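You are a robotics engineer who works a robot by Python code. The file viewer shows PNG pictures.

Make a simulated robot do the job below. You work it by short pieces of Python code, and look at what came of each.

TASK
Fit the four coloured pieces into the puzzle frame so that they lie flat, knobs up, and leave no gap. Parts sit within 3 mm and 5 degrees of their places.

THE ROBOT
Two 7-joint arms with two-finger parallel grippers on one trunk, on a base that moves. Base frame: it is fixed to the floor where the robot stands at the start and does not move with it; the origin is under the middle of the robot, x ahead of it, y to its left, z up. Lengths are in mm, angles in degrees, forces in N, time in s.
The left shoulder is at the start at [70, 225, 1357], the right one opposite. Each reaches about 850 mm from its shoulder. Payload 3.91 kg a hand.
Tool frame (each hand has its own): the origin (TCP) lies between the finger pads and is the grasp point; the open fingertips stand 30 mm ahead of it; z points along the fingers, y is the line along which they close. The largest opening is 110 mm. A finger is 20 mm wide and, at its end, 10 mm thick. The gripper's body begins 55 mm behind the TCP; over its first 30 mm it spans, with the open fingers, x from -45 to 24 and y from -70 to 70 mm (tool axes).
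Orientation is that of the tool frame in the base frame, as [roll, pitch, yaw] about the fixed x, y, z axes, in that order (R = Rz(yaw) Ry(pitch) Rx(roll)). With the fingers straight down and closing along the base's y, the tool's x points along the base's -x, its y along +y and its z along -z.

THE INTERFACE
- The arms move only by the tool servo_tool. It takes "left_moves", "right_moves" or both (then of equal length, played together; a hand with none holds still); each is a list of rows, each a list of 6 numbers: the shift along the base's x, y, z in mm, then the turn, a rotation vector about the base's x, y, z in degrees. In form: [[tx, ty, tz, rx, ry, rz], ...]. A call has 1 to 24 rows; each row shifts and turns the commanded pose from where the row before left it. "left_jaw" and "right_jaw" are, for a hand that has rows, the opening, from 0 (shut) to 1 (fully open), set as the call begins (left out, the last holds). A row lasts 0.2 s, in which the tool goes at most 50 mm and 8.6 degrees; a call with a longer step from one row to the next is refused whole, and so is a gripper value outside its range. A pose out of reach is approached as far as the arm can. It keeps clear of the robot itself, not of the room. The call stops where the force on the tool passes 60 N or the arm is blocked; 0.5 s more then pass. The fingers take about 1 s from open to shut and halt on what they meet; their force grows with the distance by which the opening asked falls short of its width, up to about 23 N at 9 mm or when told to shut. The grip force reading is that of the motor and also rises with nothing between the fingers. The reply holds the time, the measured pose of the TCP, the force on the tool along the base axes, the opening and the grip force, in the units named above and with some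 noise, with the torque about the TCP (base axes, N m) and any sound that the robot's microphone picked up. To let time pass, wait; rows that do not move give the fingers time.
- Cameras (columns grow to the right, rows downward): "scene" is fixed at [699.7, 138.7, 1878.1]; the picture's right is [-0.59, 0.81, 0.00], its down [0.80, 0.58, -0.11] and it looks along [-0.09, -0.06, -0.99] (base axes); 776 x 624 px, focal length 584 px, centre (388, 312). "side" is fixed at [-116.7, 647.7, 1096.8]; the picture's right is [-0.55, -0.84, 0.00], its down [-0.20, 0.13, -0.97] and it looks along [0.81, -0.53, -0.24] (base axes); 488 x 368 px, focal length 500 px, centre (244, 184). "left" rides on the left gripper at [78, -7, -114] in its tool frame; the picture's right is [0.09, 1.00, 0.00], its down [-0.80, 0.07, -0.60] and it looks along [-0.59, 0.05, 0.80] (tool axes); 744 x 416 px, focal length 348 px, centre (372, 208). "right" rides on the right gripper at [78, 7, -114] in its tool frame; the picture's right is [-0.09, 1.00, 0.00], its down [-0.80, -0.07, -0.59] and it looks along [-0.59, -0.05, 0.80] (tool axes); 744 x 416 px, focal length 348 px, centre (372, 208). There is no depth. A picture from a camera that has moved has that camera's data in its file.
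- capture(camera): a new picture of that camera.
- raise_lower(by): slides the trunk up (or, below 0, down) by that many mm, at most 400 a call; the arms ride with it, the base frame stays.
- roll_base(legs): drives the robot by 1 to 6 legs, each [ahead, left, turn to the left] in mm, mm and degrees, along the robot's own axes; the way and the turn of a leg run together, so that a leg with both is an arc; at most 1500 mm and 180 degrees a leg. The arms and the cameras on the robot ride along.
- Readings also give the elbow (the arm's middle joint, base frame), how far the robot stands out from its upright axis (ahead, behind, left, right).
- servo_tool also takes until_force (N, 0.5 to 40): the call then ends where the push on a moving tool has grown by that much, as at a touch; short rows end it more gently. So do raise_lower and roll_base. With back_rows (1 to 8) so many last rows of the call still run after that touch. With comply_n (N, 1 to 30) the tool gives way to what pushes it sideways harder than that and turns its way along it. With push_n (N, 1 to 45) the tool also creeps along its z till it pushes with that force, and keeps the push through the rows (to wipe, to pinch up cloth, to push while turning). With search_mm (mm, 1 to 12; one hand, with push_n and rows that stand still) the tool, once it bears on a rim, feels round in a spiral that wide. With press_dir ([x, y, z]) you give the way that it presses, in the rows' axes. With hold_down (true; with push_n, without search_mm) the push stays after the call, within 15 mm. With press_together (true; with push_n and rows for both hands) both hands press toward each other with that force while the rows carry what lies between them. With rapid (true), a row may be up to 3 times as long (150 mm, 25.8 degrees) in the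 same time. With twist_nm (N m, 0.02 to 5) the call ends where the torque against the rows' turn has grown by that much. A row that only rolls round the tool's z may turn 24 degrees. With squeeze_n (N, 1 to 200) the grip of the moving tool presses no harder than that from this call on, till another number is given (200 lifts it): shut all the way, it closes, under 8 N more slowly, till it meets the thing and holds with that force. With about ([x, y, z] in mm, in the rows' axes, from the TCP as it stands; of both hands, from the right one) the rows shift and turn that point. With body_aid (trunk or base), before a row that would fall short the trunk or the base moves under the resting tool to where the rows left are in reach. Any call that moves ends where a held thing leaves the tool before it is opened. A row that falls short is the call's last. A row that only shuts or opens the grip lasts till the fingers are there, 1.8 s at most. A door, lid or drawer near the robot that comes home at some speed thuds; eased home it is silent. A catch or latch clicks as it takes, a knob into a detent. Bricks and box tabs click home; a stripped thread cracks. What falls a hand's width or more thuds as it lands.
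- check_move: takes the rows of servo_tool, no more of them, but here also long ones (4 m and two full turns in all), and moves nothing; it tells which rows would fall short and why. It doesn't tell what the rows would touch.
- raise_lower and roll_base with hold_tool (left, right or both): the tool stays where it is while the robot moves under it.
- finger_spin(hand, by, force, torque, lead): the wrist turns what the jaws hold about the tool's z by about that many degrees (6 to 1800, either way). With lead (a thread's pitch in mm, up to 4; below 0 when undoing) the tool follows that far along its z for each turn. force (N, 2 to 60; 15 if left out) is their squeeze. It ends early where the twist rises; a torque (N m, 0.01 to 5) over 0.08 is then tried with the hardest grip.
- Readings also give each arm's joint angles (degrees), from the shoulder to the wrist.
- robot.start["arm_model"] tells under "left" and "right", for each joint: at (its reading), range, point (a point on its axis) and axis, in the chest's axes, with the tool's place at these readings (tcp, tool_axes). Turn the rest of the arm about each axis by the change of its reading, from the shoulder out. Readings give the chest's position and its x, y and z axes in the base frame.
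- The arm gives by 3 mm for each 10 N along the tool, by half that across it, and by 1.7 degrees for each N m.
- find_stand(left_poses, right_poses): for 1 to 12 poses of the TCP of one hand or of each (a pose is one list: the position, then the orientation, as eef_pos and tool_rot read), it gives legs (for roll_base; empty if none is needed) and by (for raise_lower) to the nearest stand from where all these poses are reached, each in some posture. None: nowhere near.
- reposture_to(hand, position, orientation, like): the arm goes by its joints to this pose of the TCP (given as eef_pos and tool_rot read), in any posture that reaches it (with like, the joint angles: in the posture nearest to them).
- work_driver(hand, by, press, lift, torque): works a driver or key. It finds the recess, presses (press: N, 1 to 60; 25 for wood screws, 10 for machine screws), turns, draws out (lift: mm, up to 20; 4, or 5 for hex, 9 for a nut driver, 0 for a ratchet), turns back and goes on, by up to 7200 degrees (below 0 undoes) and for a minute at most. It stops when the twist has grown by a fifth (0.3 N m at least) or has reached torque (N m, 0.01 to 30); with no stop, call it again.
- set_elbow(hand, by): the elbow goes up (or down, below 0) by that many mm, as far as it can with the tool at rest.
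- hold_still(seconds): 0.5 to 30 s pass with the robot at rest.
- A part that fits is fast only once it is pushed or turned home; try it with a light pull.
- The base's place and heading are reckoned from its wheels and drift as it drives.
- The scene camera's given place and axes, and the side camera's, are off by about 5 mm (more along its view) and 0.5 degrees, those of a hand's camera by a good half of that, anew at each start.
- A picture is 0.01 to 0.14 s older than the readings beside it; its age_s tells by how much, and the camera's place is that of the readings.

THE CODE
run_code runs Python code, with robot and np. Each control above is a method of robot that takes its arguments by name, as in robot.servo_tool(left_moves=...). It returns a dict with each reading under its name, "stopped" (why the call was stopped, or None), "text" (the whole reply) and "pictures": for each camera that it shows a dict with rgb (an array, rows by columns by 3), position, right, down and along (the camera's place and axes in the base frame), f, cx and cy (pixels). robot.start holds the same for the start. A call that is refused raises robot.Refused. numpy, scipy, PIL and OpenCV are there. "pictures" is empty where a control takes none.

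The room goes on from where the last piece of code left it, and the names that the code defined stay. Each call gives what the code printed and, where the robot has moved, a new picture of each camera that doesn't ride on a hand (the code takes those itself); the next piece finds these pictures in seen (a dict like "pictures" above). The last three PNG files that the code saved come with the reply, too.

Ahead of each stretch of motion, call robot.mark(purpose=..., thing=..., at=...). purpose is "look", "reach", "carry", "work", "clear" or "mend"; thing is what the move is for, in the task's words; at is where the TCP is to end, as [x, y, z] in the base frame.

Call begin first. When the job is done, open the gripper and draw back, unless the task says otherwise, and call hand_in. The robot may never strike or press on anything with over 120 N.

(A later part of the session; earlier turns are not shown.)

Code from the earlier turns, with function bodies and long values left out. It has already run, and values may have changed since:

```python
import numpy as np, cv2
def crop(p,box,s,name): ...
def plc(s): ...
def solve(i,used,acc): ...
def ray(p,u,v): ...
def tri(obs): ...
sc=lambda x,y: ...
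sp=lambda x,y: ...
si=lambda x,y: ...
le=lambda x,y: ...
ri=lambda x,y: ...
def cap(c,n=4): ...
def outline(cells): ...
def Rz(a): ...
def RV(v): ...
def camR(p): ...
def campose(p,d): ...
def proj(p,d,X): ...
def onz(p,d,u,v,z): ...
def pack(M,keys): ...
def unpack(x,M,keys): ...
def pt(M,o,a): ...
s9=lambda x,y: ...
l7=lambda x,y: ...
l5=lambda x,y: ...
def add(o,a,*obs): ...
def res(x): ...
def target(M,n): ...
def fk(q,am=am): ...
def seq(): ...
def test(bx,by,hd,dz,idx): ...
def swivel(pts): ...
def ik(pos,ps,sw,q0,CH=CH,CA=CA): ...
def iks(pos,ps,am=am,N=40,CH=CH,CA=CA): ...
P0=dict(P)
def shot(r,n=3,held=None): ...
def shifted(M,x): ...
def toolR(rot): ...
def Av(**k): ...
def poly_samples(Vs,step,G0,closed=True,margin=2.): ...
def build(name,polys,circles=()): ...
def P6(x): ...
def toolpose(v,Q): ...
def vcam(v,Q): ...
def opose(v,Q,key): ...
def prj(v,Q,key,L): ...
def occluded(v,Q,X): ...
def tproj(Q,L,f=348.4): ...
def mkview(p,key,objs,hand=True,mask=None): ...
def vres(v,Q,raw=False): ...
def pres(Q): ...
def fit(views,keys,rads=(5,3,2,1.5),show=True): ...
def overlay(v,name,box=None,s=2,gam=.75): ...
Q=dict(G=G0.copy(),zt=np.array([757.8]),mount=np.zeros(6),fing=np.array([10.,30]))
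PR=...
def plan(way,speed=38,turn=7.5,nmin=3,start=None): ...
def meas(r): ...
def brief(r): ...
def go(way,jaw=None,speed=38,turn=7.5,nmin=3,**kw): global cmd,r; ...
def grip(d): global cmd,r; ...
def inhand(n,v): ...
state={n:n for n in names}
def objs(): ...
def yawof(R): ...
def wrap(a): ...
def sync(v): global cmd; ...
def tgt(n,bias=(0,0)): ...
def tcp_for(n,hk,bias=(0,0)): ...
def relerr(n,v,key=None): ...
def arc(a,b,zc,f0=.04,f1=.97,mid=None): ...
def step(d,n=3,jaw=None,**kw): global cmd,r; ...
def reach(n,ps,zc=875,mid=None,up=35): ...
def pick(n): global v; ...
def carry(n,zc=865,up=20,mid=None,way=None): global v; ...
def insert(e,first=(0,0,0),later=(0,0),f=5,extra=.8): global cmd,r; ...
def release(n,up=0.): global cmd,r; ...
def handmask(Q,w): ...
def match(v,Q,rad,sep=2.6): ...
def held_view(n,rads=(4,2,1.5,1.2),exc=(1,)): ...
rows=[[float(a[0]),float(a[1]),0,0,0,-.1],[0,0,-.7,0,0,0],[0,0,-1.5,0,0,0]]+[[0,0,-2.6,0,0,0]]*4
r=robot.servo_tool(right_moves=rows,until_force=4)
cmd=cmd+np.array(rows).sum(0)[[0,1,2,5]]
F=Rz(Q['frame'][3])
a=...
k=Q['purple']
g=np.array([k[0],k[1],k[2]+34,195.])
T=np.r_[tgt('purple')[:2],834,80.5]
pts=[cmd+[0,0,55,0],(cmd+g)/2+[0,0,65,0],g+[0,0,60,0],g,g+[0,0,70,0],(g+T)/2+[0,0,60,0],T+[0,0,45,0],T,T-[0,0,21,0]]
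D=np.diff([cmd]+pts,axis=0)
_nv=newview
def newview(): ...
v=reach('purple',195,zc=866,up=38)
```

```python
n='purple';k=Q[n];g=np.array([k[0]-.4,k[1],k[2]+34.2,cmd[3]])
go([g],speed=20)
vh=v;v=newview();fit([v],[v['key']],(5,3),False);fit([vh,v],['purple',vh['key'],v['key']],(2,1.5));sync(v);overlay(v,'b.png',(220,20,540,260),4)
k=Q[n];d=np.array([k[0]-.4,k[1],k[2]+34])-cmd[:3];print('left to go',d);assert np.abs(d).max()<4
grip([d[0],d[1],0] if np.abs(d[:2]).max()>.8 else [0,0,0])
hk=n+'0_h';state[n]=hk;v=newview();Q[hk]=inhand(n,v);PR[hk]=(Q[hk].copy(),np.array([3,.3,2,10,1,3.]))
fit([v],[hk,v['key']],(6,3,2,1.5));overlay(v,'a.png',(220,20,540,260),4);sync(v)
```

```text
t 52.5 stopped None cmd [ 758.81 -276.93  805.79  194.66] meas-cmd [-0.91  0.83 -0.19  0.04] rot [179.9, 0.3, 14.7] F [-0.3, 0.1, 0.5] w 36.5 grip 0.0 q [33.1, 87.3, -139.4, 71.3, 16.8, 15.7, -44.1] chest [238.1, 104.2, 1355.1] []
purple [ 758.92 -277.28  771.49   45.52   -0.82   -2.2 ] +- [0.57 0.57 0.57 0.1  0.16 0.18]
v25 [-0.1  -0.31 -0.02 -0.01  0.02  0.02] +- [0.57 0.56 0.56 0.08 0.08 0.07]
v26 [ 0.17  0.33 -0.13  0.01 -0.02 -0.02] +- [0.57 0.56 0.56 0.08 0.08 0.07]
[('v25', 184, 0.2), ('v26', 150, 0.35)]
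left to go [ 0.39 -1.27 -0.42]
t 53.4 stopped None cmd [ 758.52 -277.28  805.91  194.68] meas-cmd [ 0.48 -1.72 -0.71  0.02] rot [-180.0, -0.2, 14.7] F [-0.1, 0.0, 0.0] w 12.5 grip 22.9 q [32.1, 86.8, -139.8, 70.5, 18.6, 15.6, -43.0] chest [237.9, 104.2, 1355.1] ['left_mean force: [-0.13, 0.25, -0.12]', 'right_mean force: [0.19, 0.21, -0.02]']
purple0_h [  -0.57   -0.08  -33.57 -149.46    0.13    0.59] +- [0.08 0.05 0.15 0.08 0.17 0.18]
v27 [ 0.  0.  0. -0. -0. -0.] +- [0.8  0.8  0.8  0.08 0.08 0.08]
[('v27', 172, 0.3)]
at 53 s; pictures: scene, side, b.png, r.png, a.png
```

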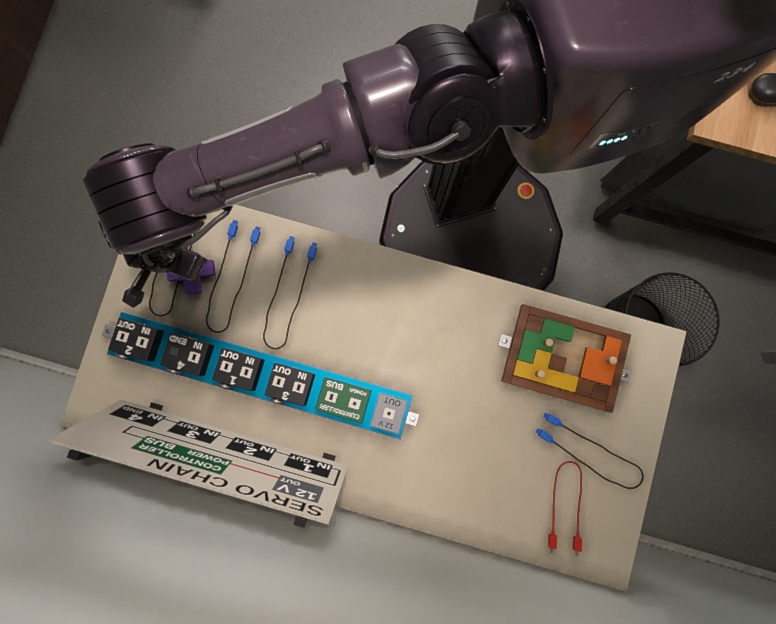

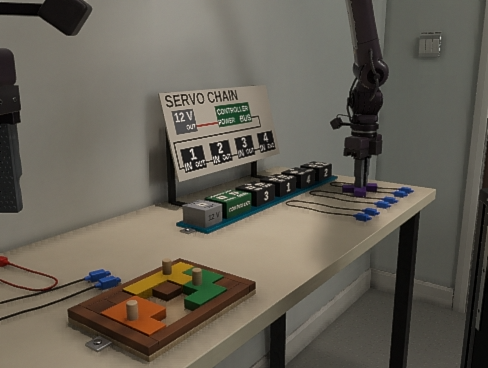

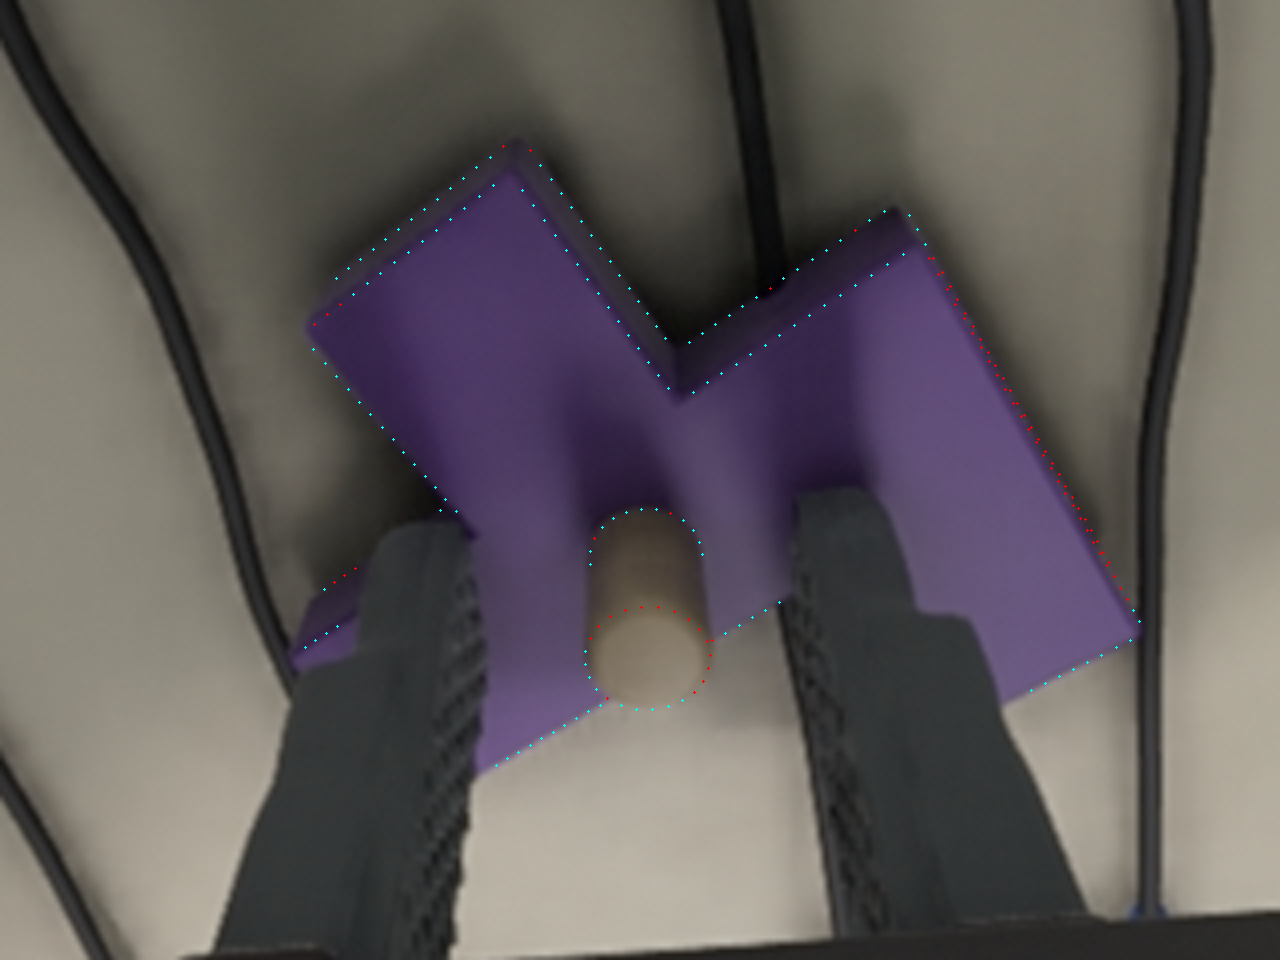

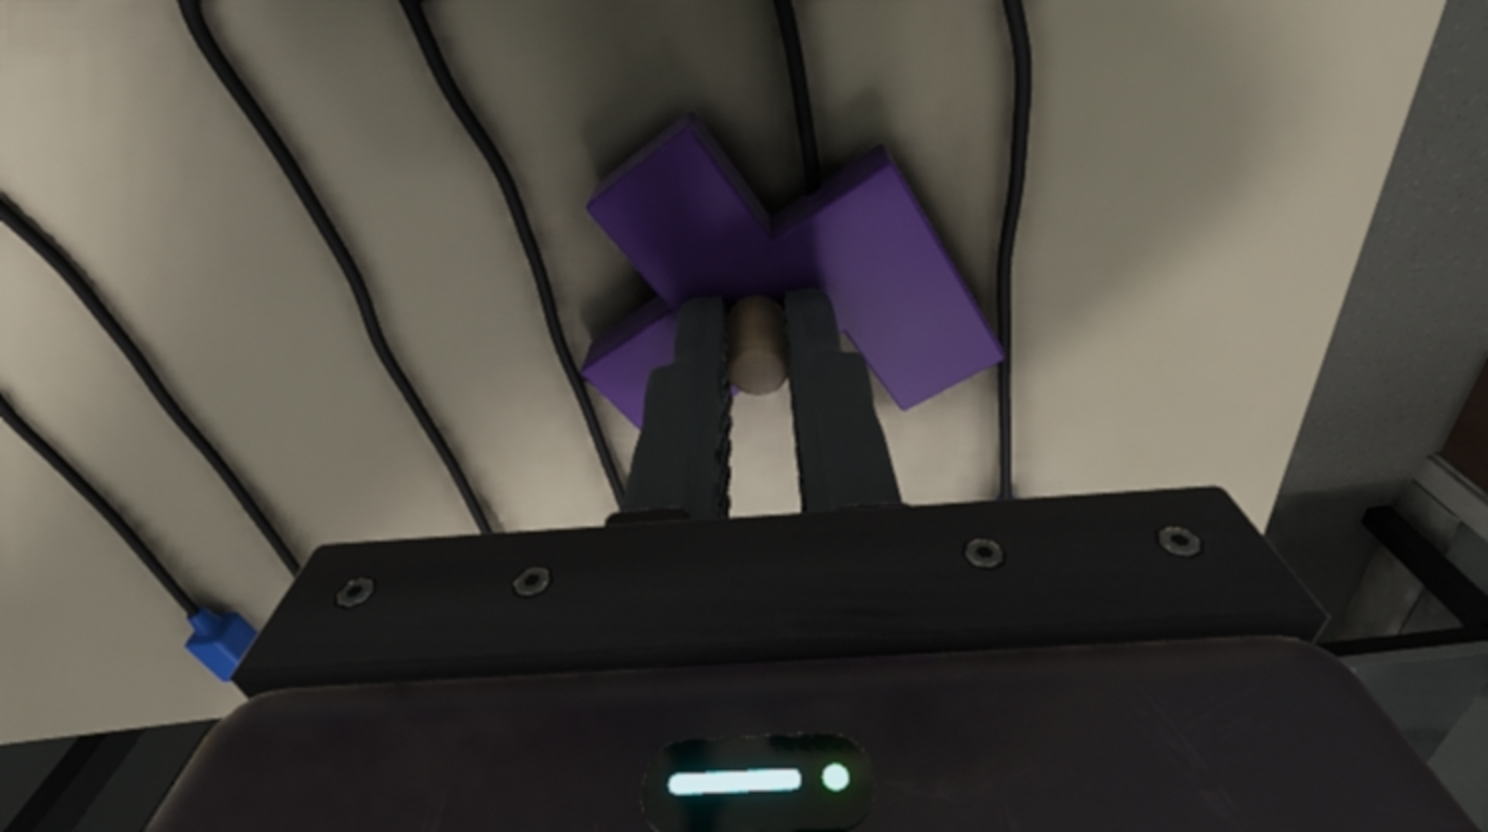

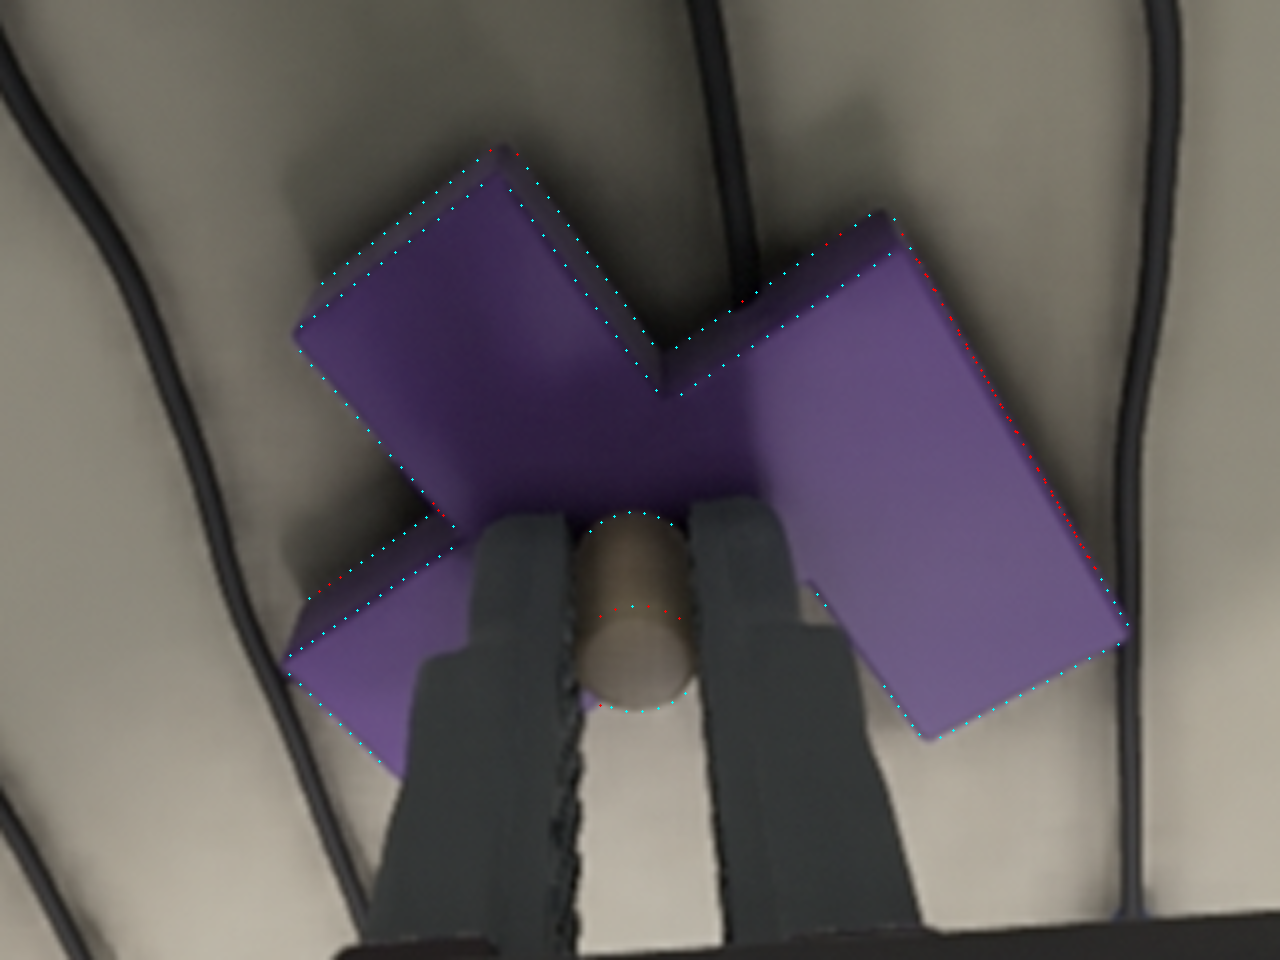

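```python
n='purple';T=tcp_for(n,state[n],(-.25,.55));way=arc(cmd,T+[0,0,23,0],885)
rows=np.array(plan(way));print(len(rows),np.linalg.norm(rows[:,:3],axis=1).max(),np.abs(rows[:,5]).max());print((cmd+np.cumsum(rows[:,[0,1,2,5]],0))[[0,1,2,-5,-4,-3,-2,-1]])
ck=robot.check_move(right_moves=plan(way)+[[0,0,-23,0,0,0]])['text'];print(ck,T);assert 'every row' in ck
robot.mark(purpose='carry',thing='purple piece',at=[float(a) for a in T[:3]])
go(way);v=held_view(n,(6,4,2,1.5,1.2),exc=(0,3));sync(v);e=relerr(n,v)
```

```text
24 42.542668437422186 6.268671783721743
[[ 758.4  -278.72  826.52  194.51]
 [ 755.03 -271.26  854.    193.26]
 [ 741.63 -241.59  872.35  188.33]
 [ 486.02  324.56  883.05   94.13]
 [ 469.39  361.39  877.8    88.  ]
 [ 454.15  395.15  865.18   82.39]
 [ 448.98  406.61  850.08   80.48]
 [ 448.19  408.36  836.06   80.19]]
Traceback (most recent call last):
  File "code38", line 4, in <module>
    ck=robot.check_move(right_moves=plan(way)+[[0,0,-23,0,0,0]])['text'];print(ck,T);assert 'every row' in ck
       ~~~~~~~~~~~~~~~~^^^^^^^^^^^^^^^^^^^^^^^^^^^^^^^^^^^^^^^^^
Refused: the rows must be a list of 1 to 24 entries
at 53 s; pictures: none, as the robot has not moved
```

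```python
ck=robot.check_move(right_moves=plan(way))['text'];print(ck,T);assert 'every row' in ck
robot.mark(purpose='carry',thing='purple piece',at=[float(a) for a in T[:3]])
go(way);v=held_view(n,(6,4,2,1.5,1.2),exc=(0,3));sync(v);e=relerr(n,v)
```

```text
every row is in reach [448.19 408.36 813.06  80.19]
t 59.4 stopped None cmd [448.19 408.36 836.06  80.19] meas-cmd [-1.69  1.14  0.14  0.11] rot [180.0, -0.1, -99.7] F [0.3, 0.2, -0.2] w 12.5 grip 23.0 q [58.5, 10.6, -99.7, 79.5, -68.3, -27.4, 129.7] chest [236.3, 107.9, 1356.7] []
purple28_h [  -0.63    0.01  -33.7  -149.44    0.02    0.04] +- [0.05 0.03 0.1  0.06 0.08 0.1 ]
v28 [-0.7   0.16  0.09  0.   -0.07 -0.01] +- [0.06 0.06 0.05 0.04 0.04 0.02]
[('v28', 613, 0.22)]
purple off (row,col,z) [-1.99  2.37 24.46] yaw 0.1 tilt [0.08 0.22]
at 59 s; pictures: scene, side, r.png, a.png
```

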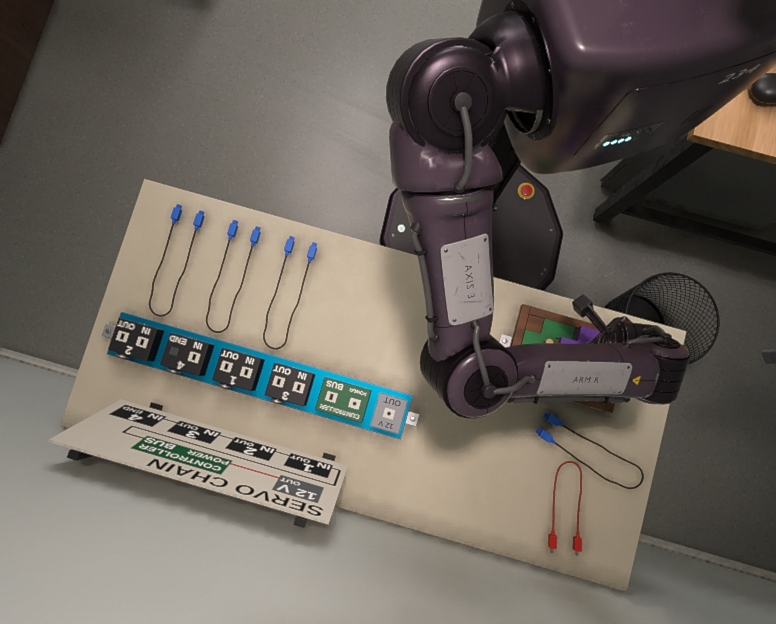

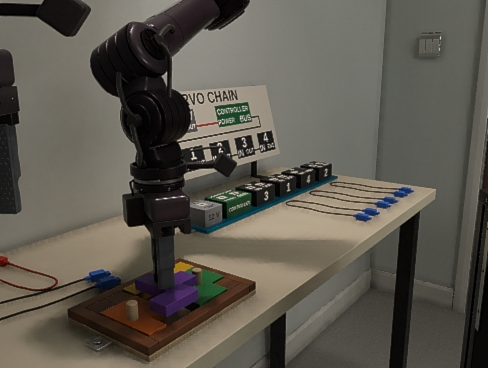

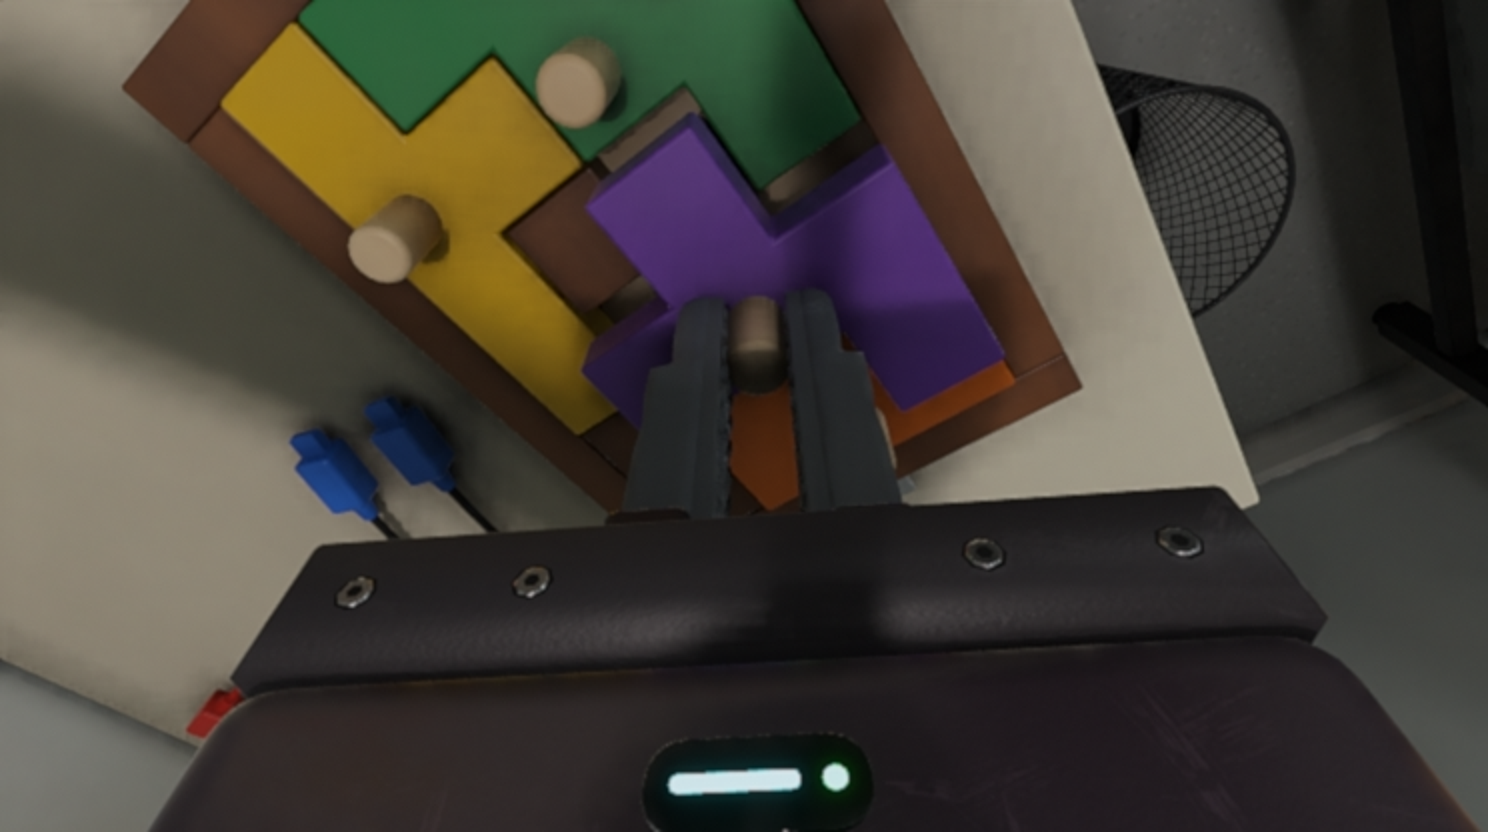

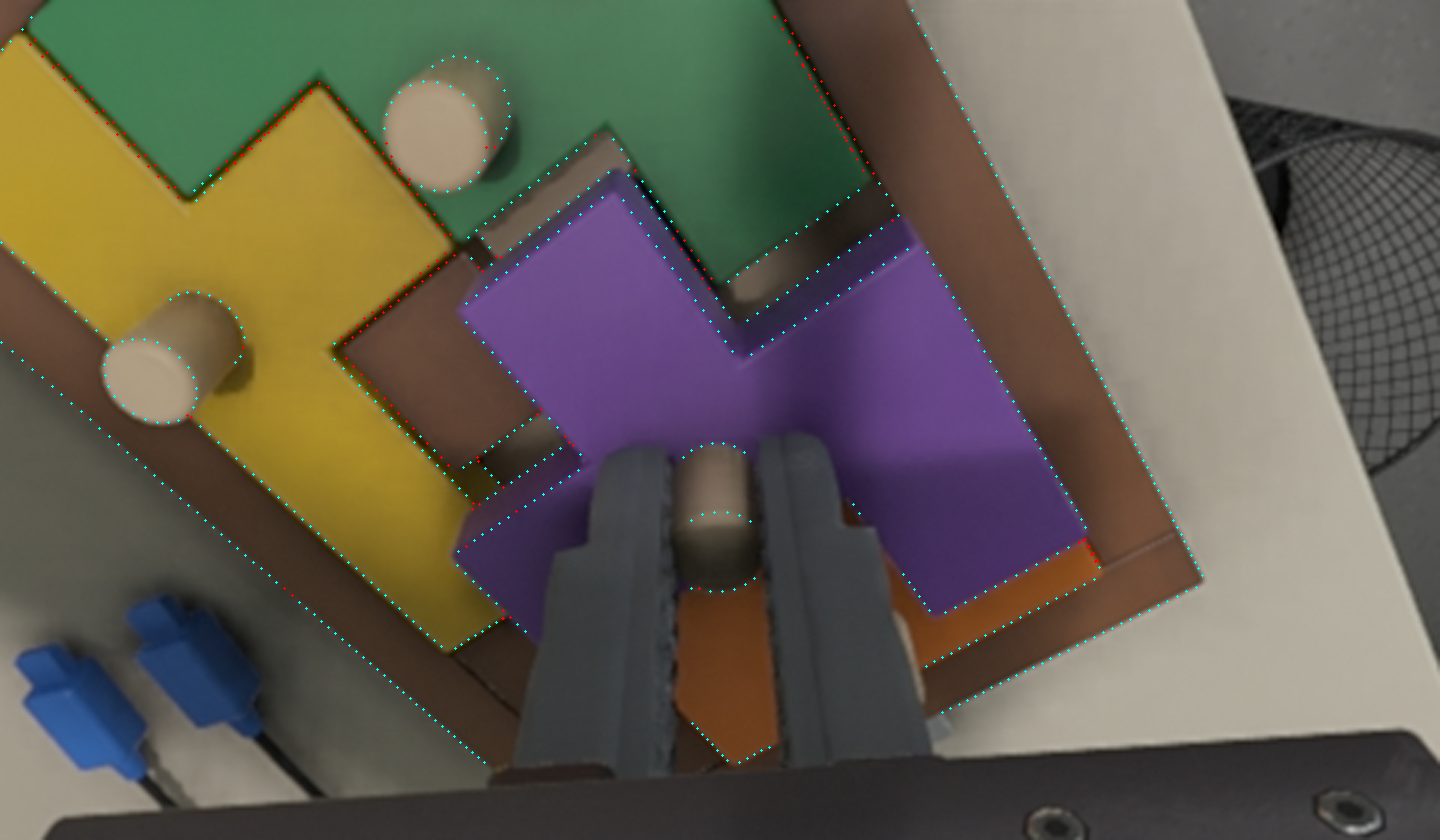

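```python
b=Rz(Q['frame'][3])@[-.25,.55,0]
step([b[0]-e[0],b[1]-e[1],16.5-e[2],-e[3]],2)
v=held_view(n,exc=(0,3));sync(v);e=relerr(n,v)
```

```text
t 60.1 stopped None cmd [448.28 408.58 829.69  80.18] meas-cmd [ 2.02  1.32 -0.79  0.12] rot [180.0, -0.2, -99.7] F [-0.3, -0.6, -0.5] w 12.5 grip 23.4 q [57.9, 10.8, -100.2, 78.1, -66.8, -27.3, 128.0] chest [236.5, 107.9, 1356.7] []
purple29_h [  -0.64   -0.07  -33.67 -149.53    0.02    0.01] +- [0.05 0.03 0.1  0.06 0.08 0.09]
v29 [-0.42 -0.52  0.13 -0.06 -0.08 -0.02] +- [0.05 0.05 0.04 0.04 0.04 0.02]
[('v29', 642, 0.19)]
purple off (row,col,z) [ 1.88 -0.09 15.21] yaw 0.03 tilt [0.11 0.27]
at 60 s; pictures: scene, side, r.png, a.png
```

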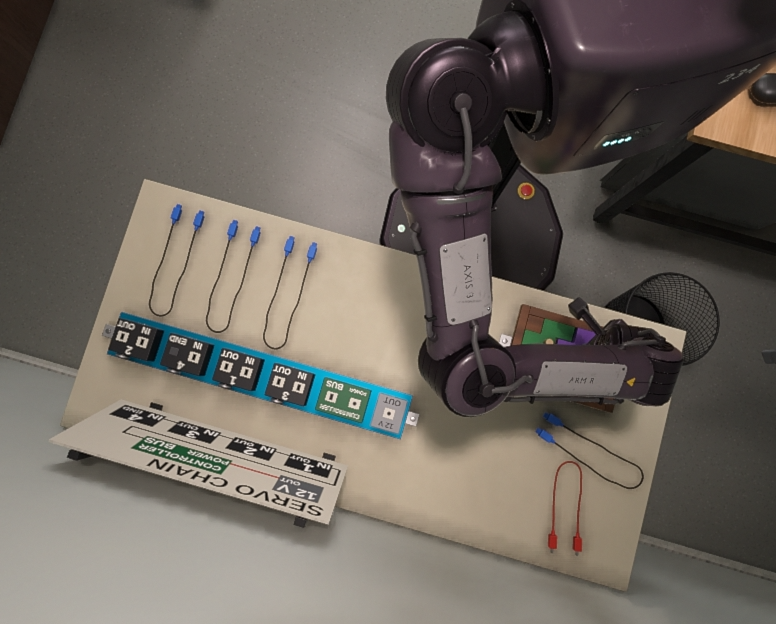

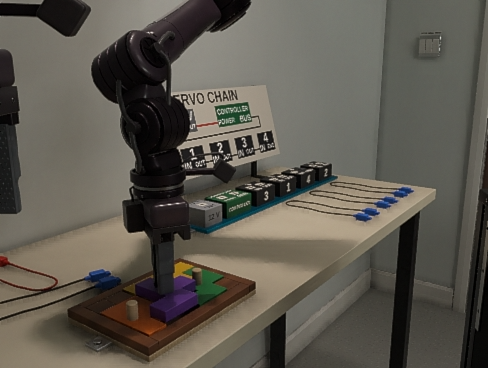

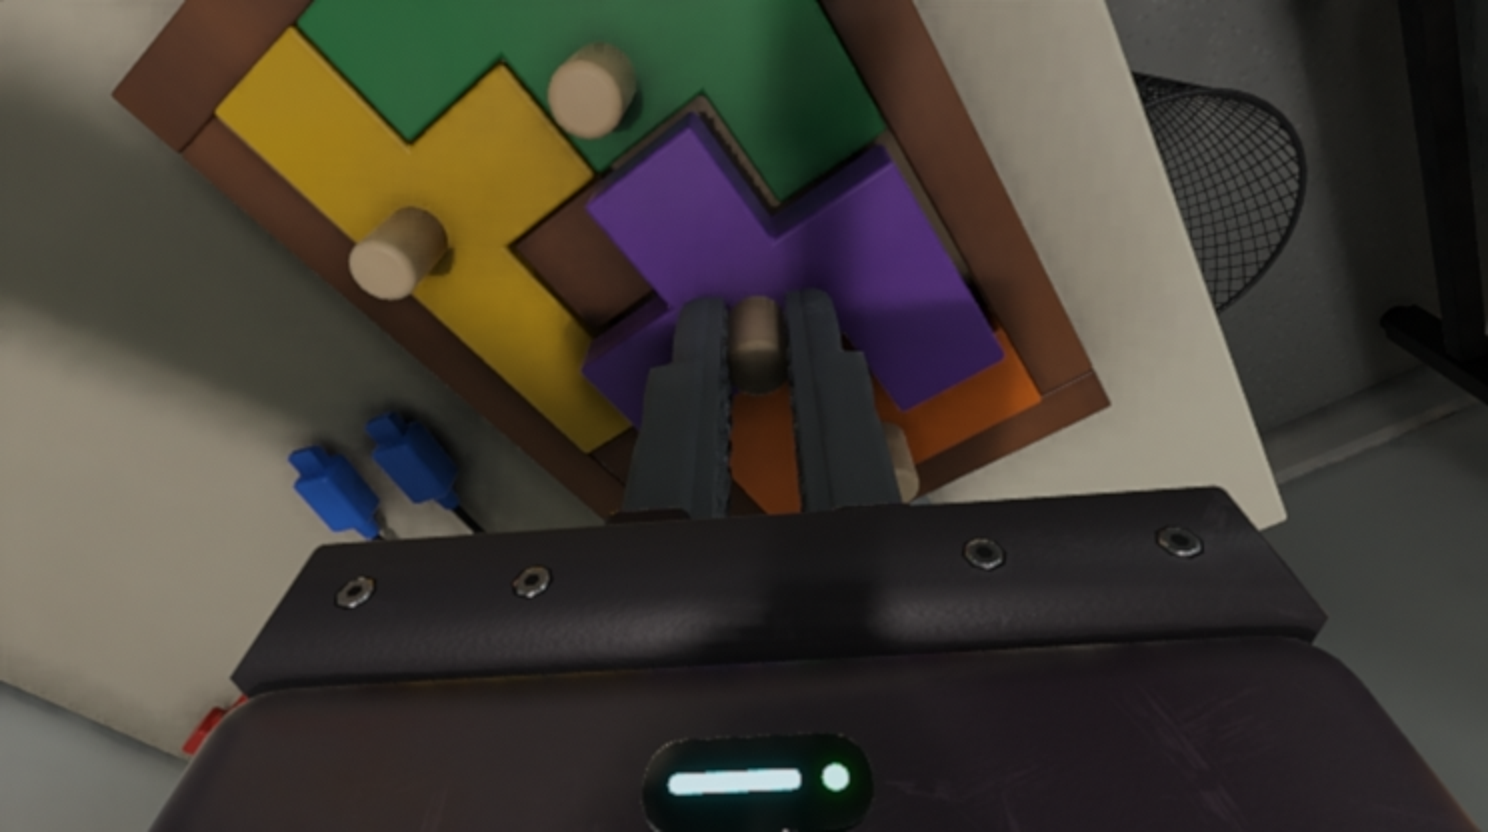

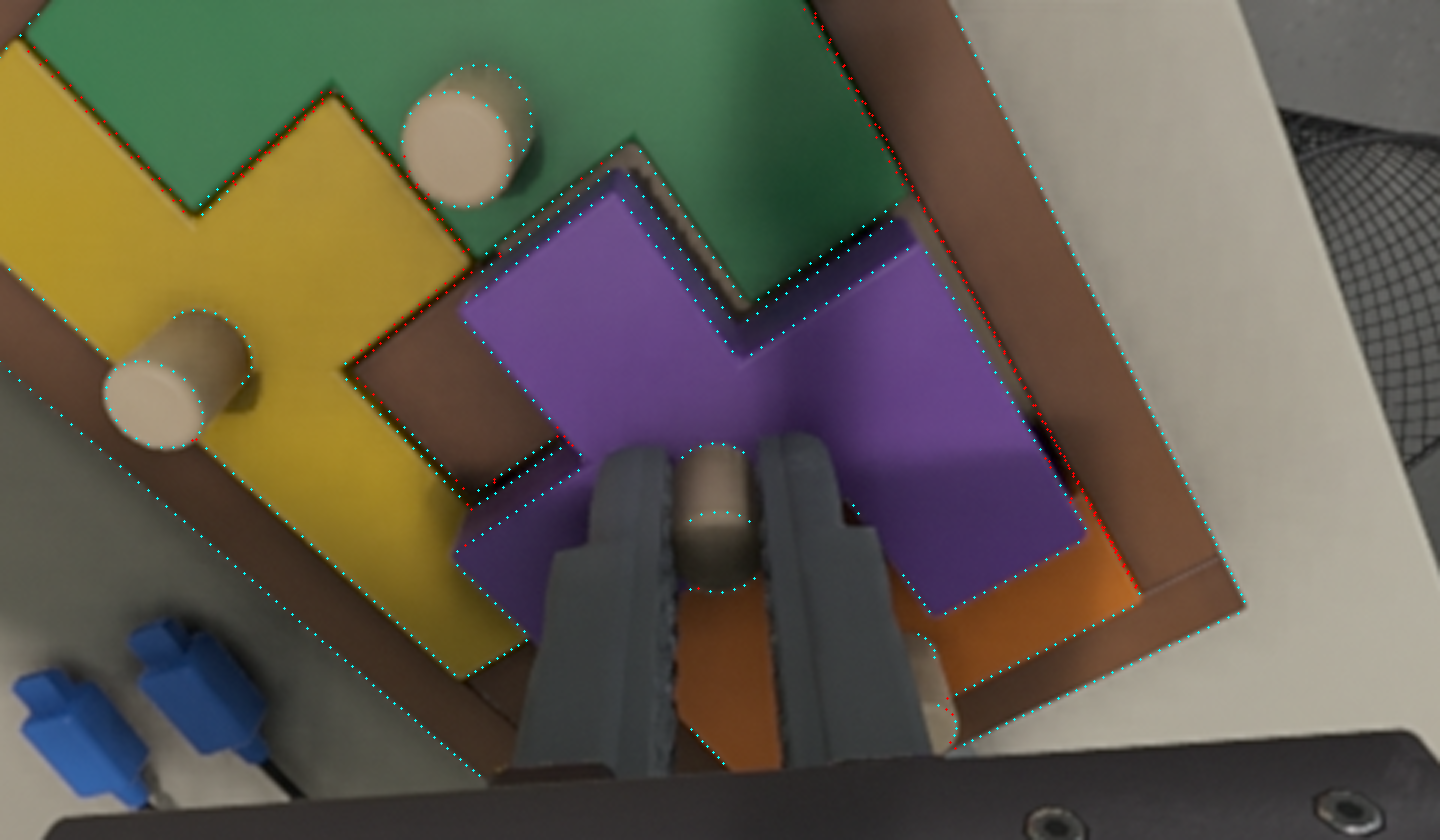

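```python
d=Rz(Q['frame'][3])@[-1.8,.65,0]
step([d[0],d[1],0,0],3)
v=held_view(n,exc=(0,3));sync(v);e=relerr(n,v)
```

```text
t 60.9 stopped None cmd [448.53 408.79 828.37  80.29] meas-cmd [ 0.37  0.21 -0.07  0.01] rot [180.0, -0.2, -99.7] F [0.0, -0.7, -0.5] w 12.5 grip 23.2 q [57.8, 10.6, -100.1, 78.2, -66.9, -27.5, 128.2] chest [236.3, 108.0, 1356.7] []
purple30_h [  -0.54   -0.13  -33.82 -149.64    0.02   -0.05] +- [0.06 0.05 0.12 0.07 0.08 0.09]
v30 [-0.95 -0.28  0.05 -0.01 -0.09  0.01] +- [0.05 0.05 0.05 0.04 0.04 0.02]
[('v30', 613, 0.2)]
purple off (row,col,z) [ 0.11  0.83 15.35] yaw -0.07 tilt [0.1  0.19]
at 61 s; pictures: scene, side, r.png, a.png
```

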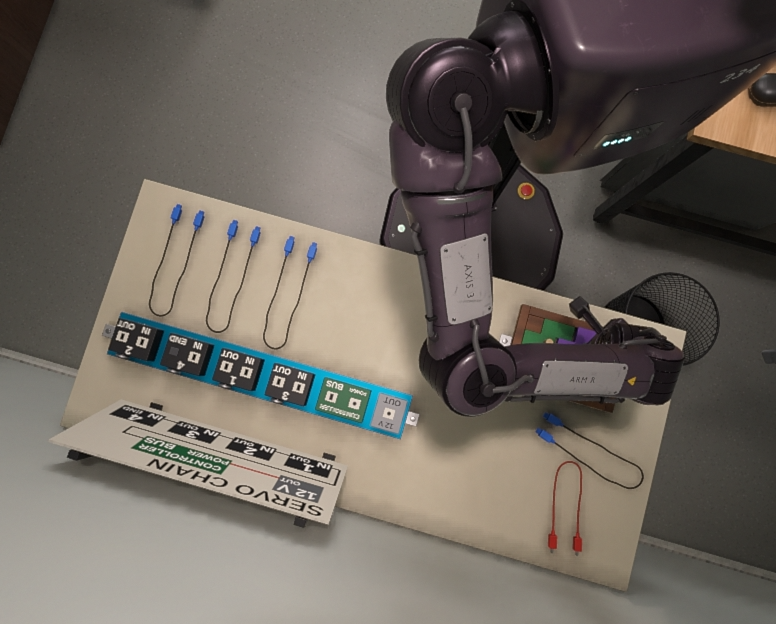

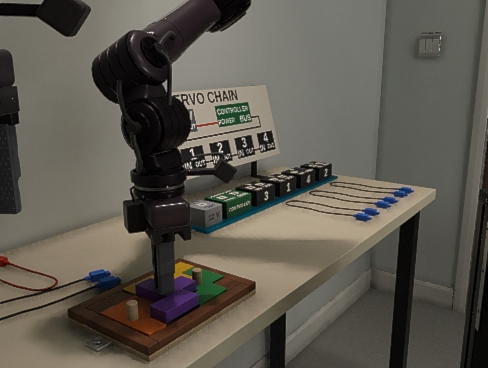

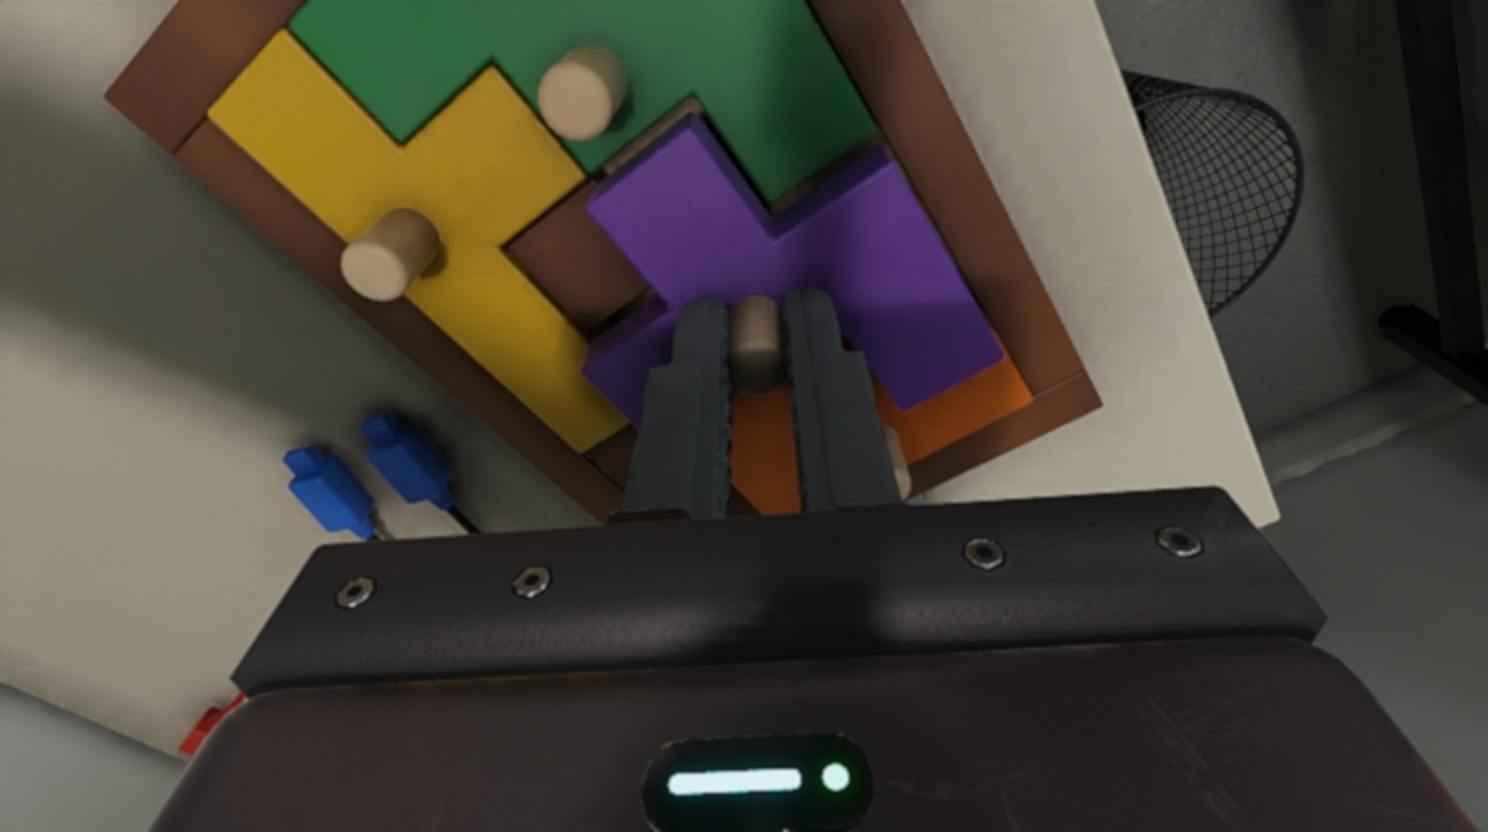

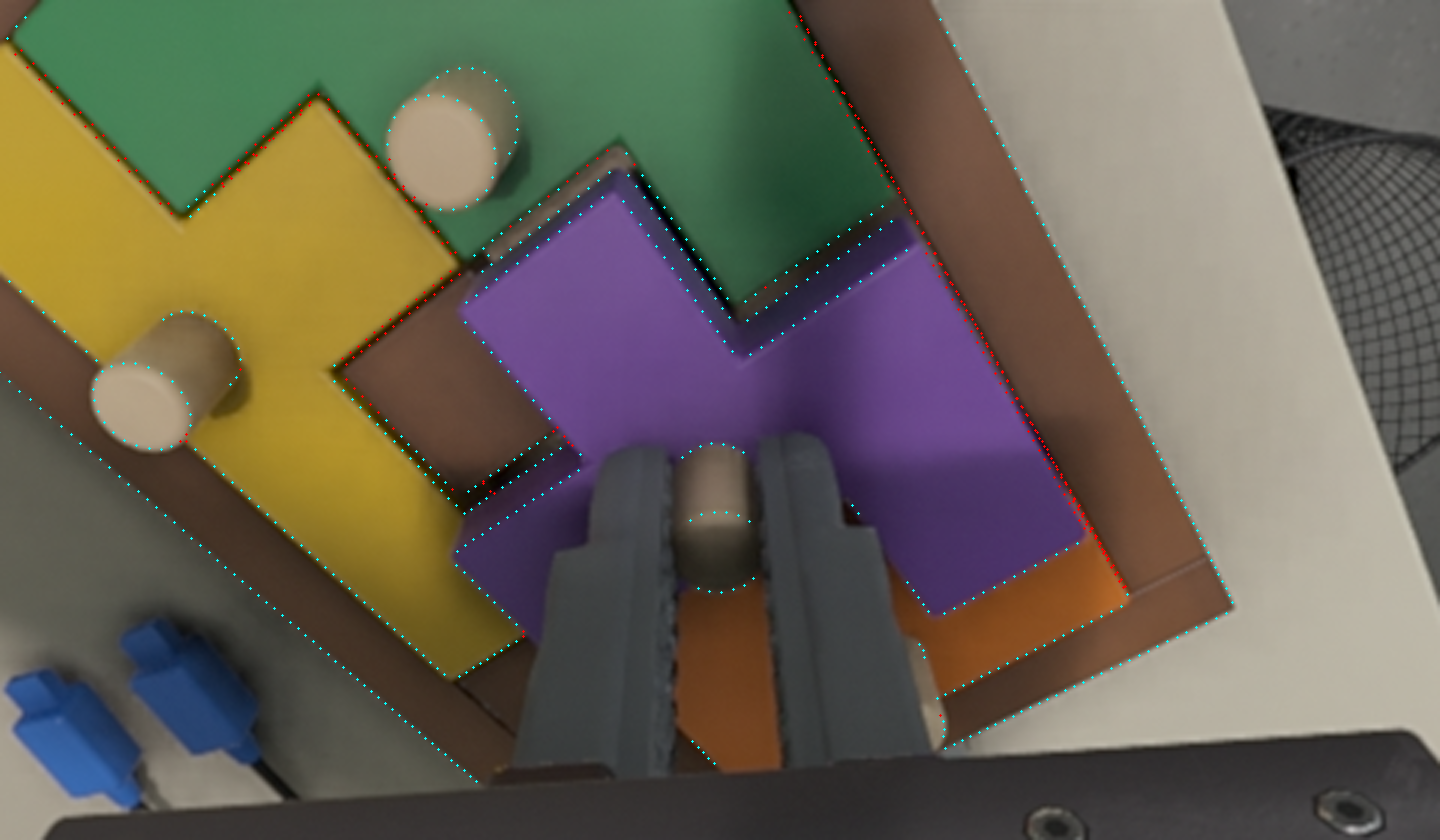

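```python
a=Rz(Q['frame'][3])@[-.2,-.15,0]
rows=[[float(a[0]),float(a[1]),-.7,0,0,0],[0,0,-1.5,0,0,0],[0,0,-1.8,0,0,0],[0,0,-2,0,0,0]]+[[0,0,-2.6,0,0,0]]*4
r=robot.servo_tool(right_moves=rows,until_force=4);cmd=cmd+np.array(rows).sum(0)[[0,1,2,5]];brief(r)
v=held_view(n,exc=(0,3));sync(v);e=relerr(n,v)
```

```text
t 63.3 stopped stopped in row 8 (right hand): the force on the tool changed by as much as was asked; the commanded pose now lies on the row's line, as far along as the tool got cmd [448.26 408.71 812.27  80.3 ] meas-cmd [-0.26  0.69  0.83  0.  ] rot [-179.9, -0.1, -99.7] F [1.1, 0.5, -0.5] w 12.5 grip 23.2 q [56.5, 9.7, -100.9, 75.4, -64.7, -27.7, 126.2] chest [236.5, 108.1, 1356.7] []
purple31_h [  -0.42   -0.17  -34.   -149.64   -0.01   -0.02] +- [0.08 0.07 0.17 0.09 0.1  0.12]
v31 [-0.67 -0.33 -0.05 -0.05 -0.1  -0.04] +- [0.04 0.04 0.04 0.04 0.04 0.02]
[('v31', 488, 0.2)]
purple off (row,col,z) [-0.73  1.56 -0.1 ] yaw -0.09 tilt [0.02 0.26]
at 63 s; pictures: scene, side, r.png, a.png
```

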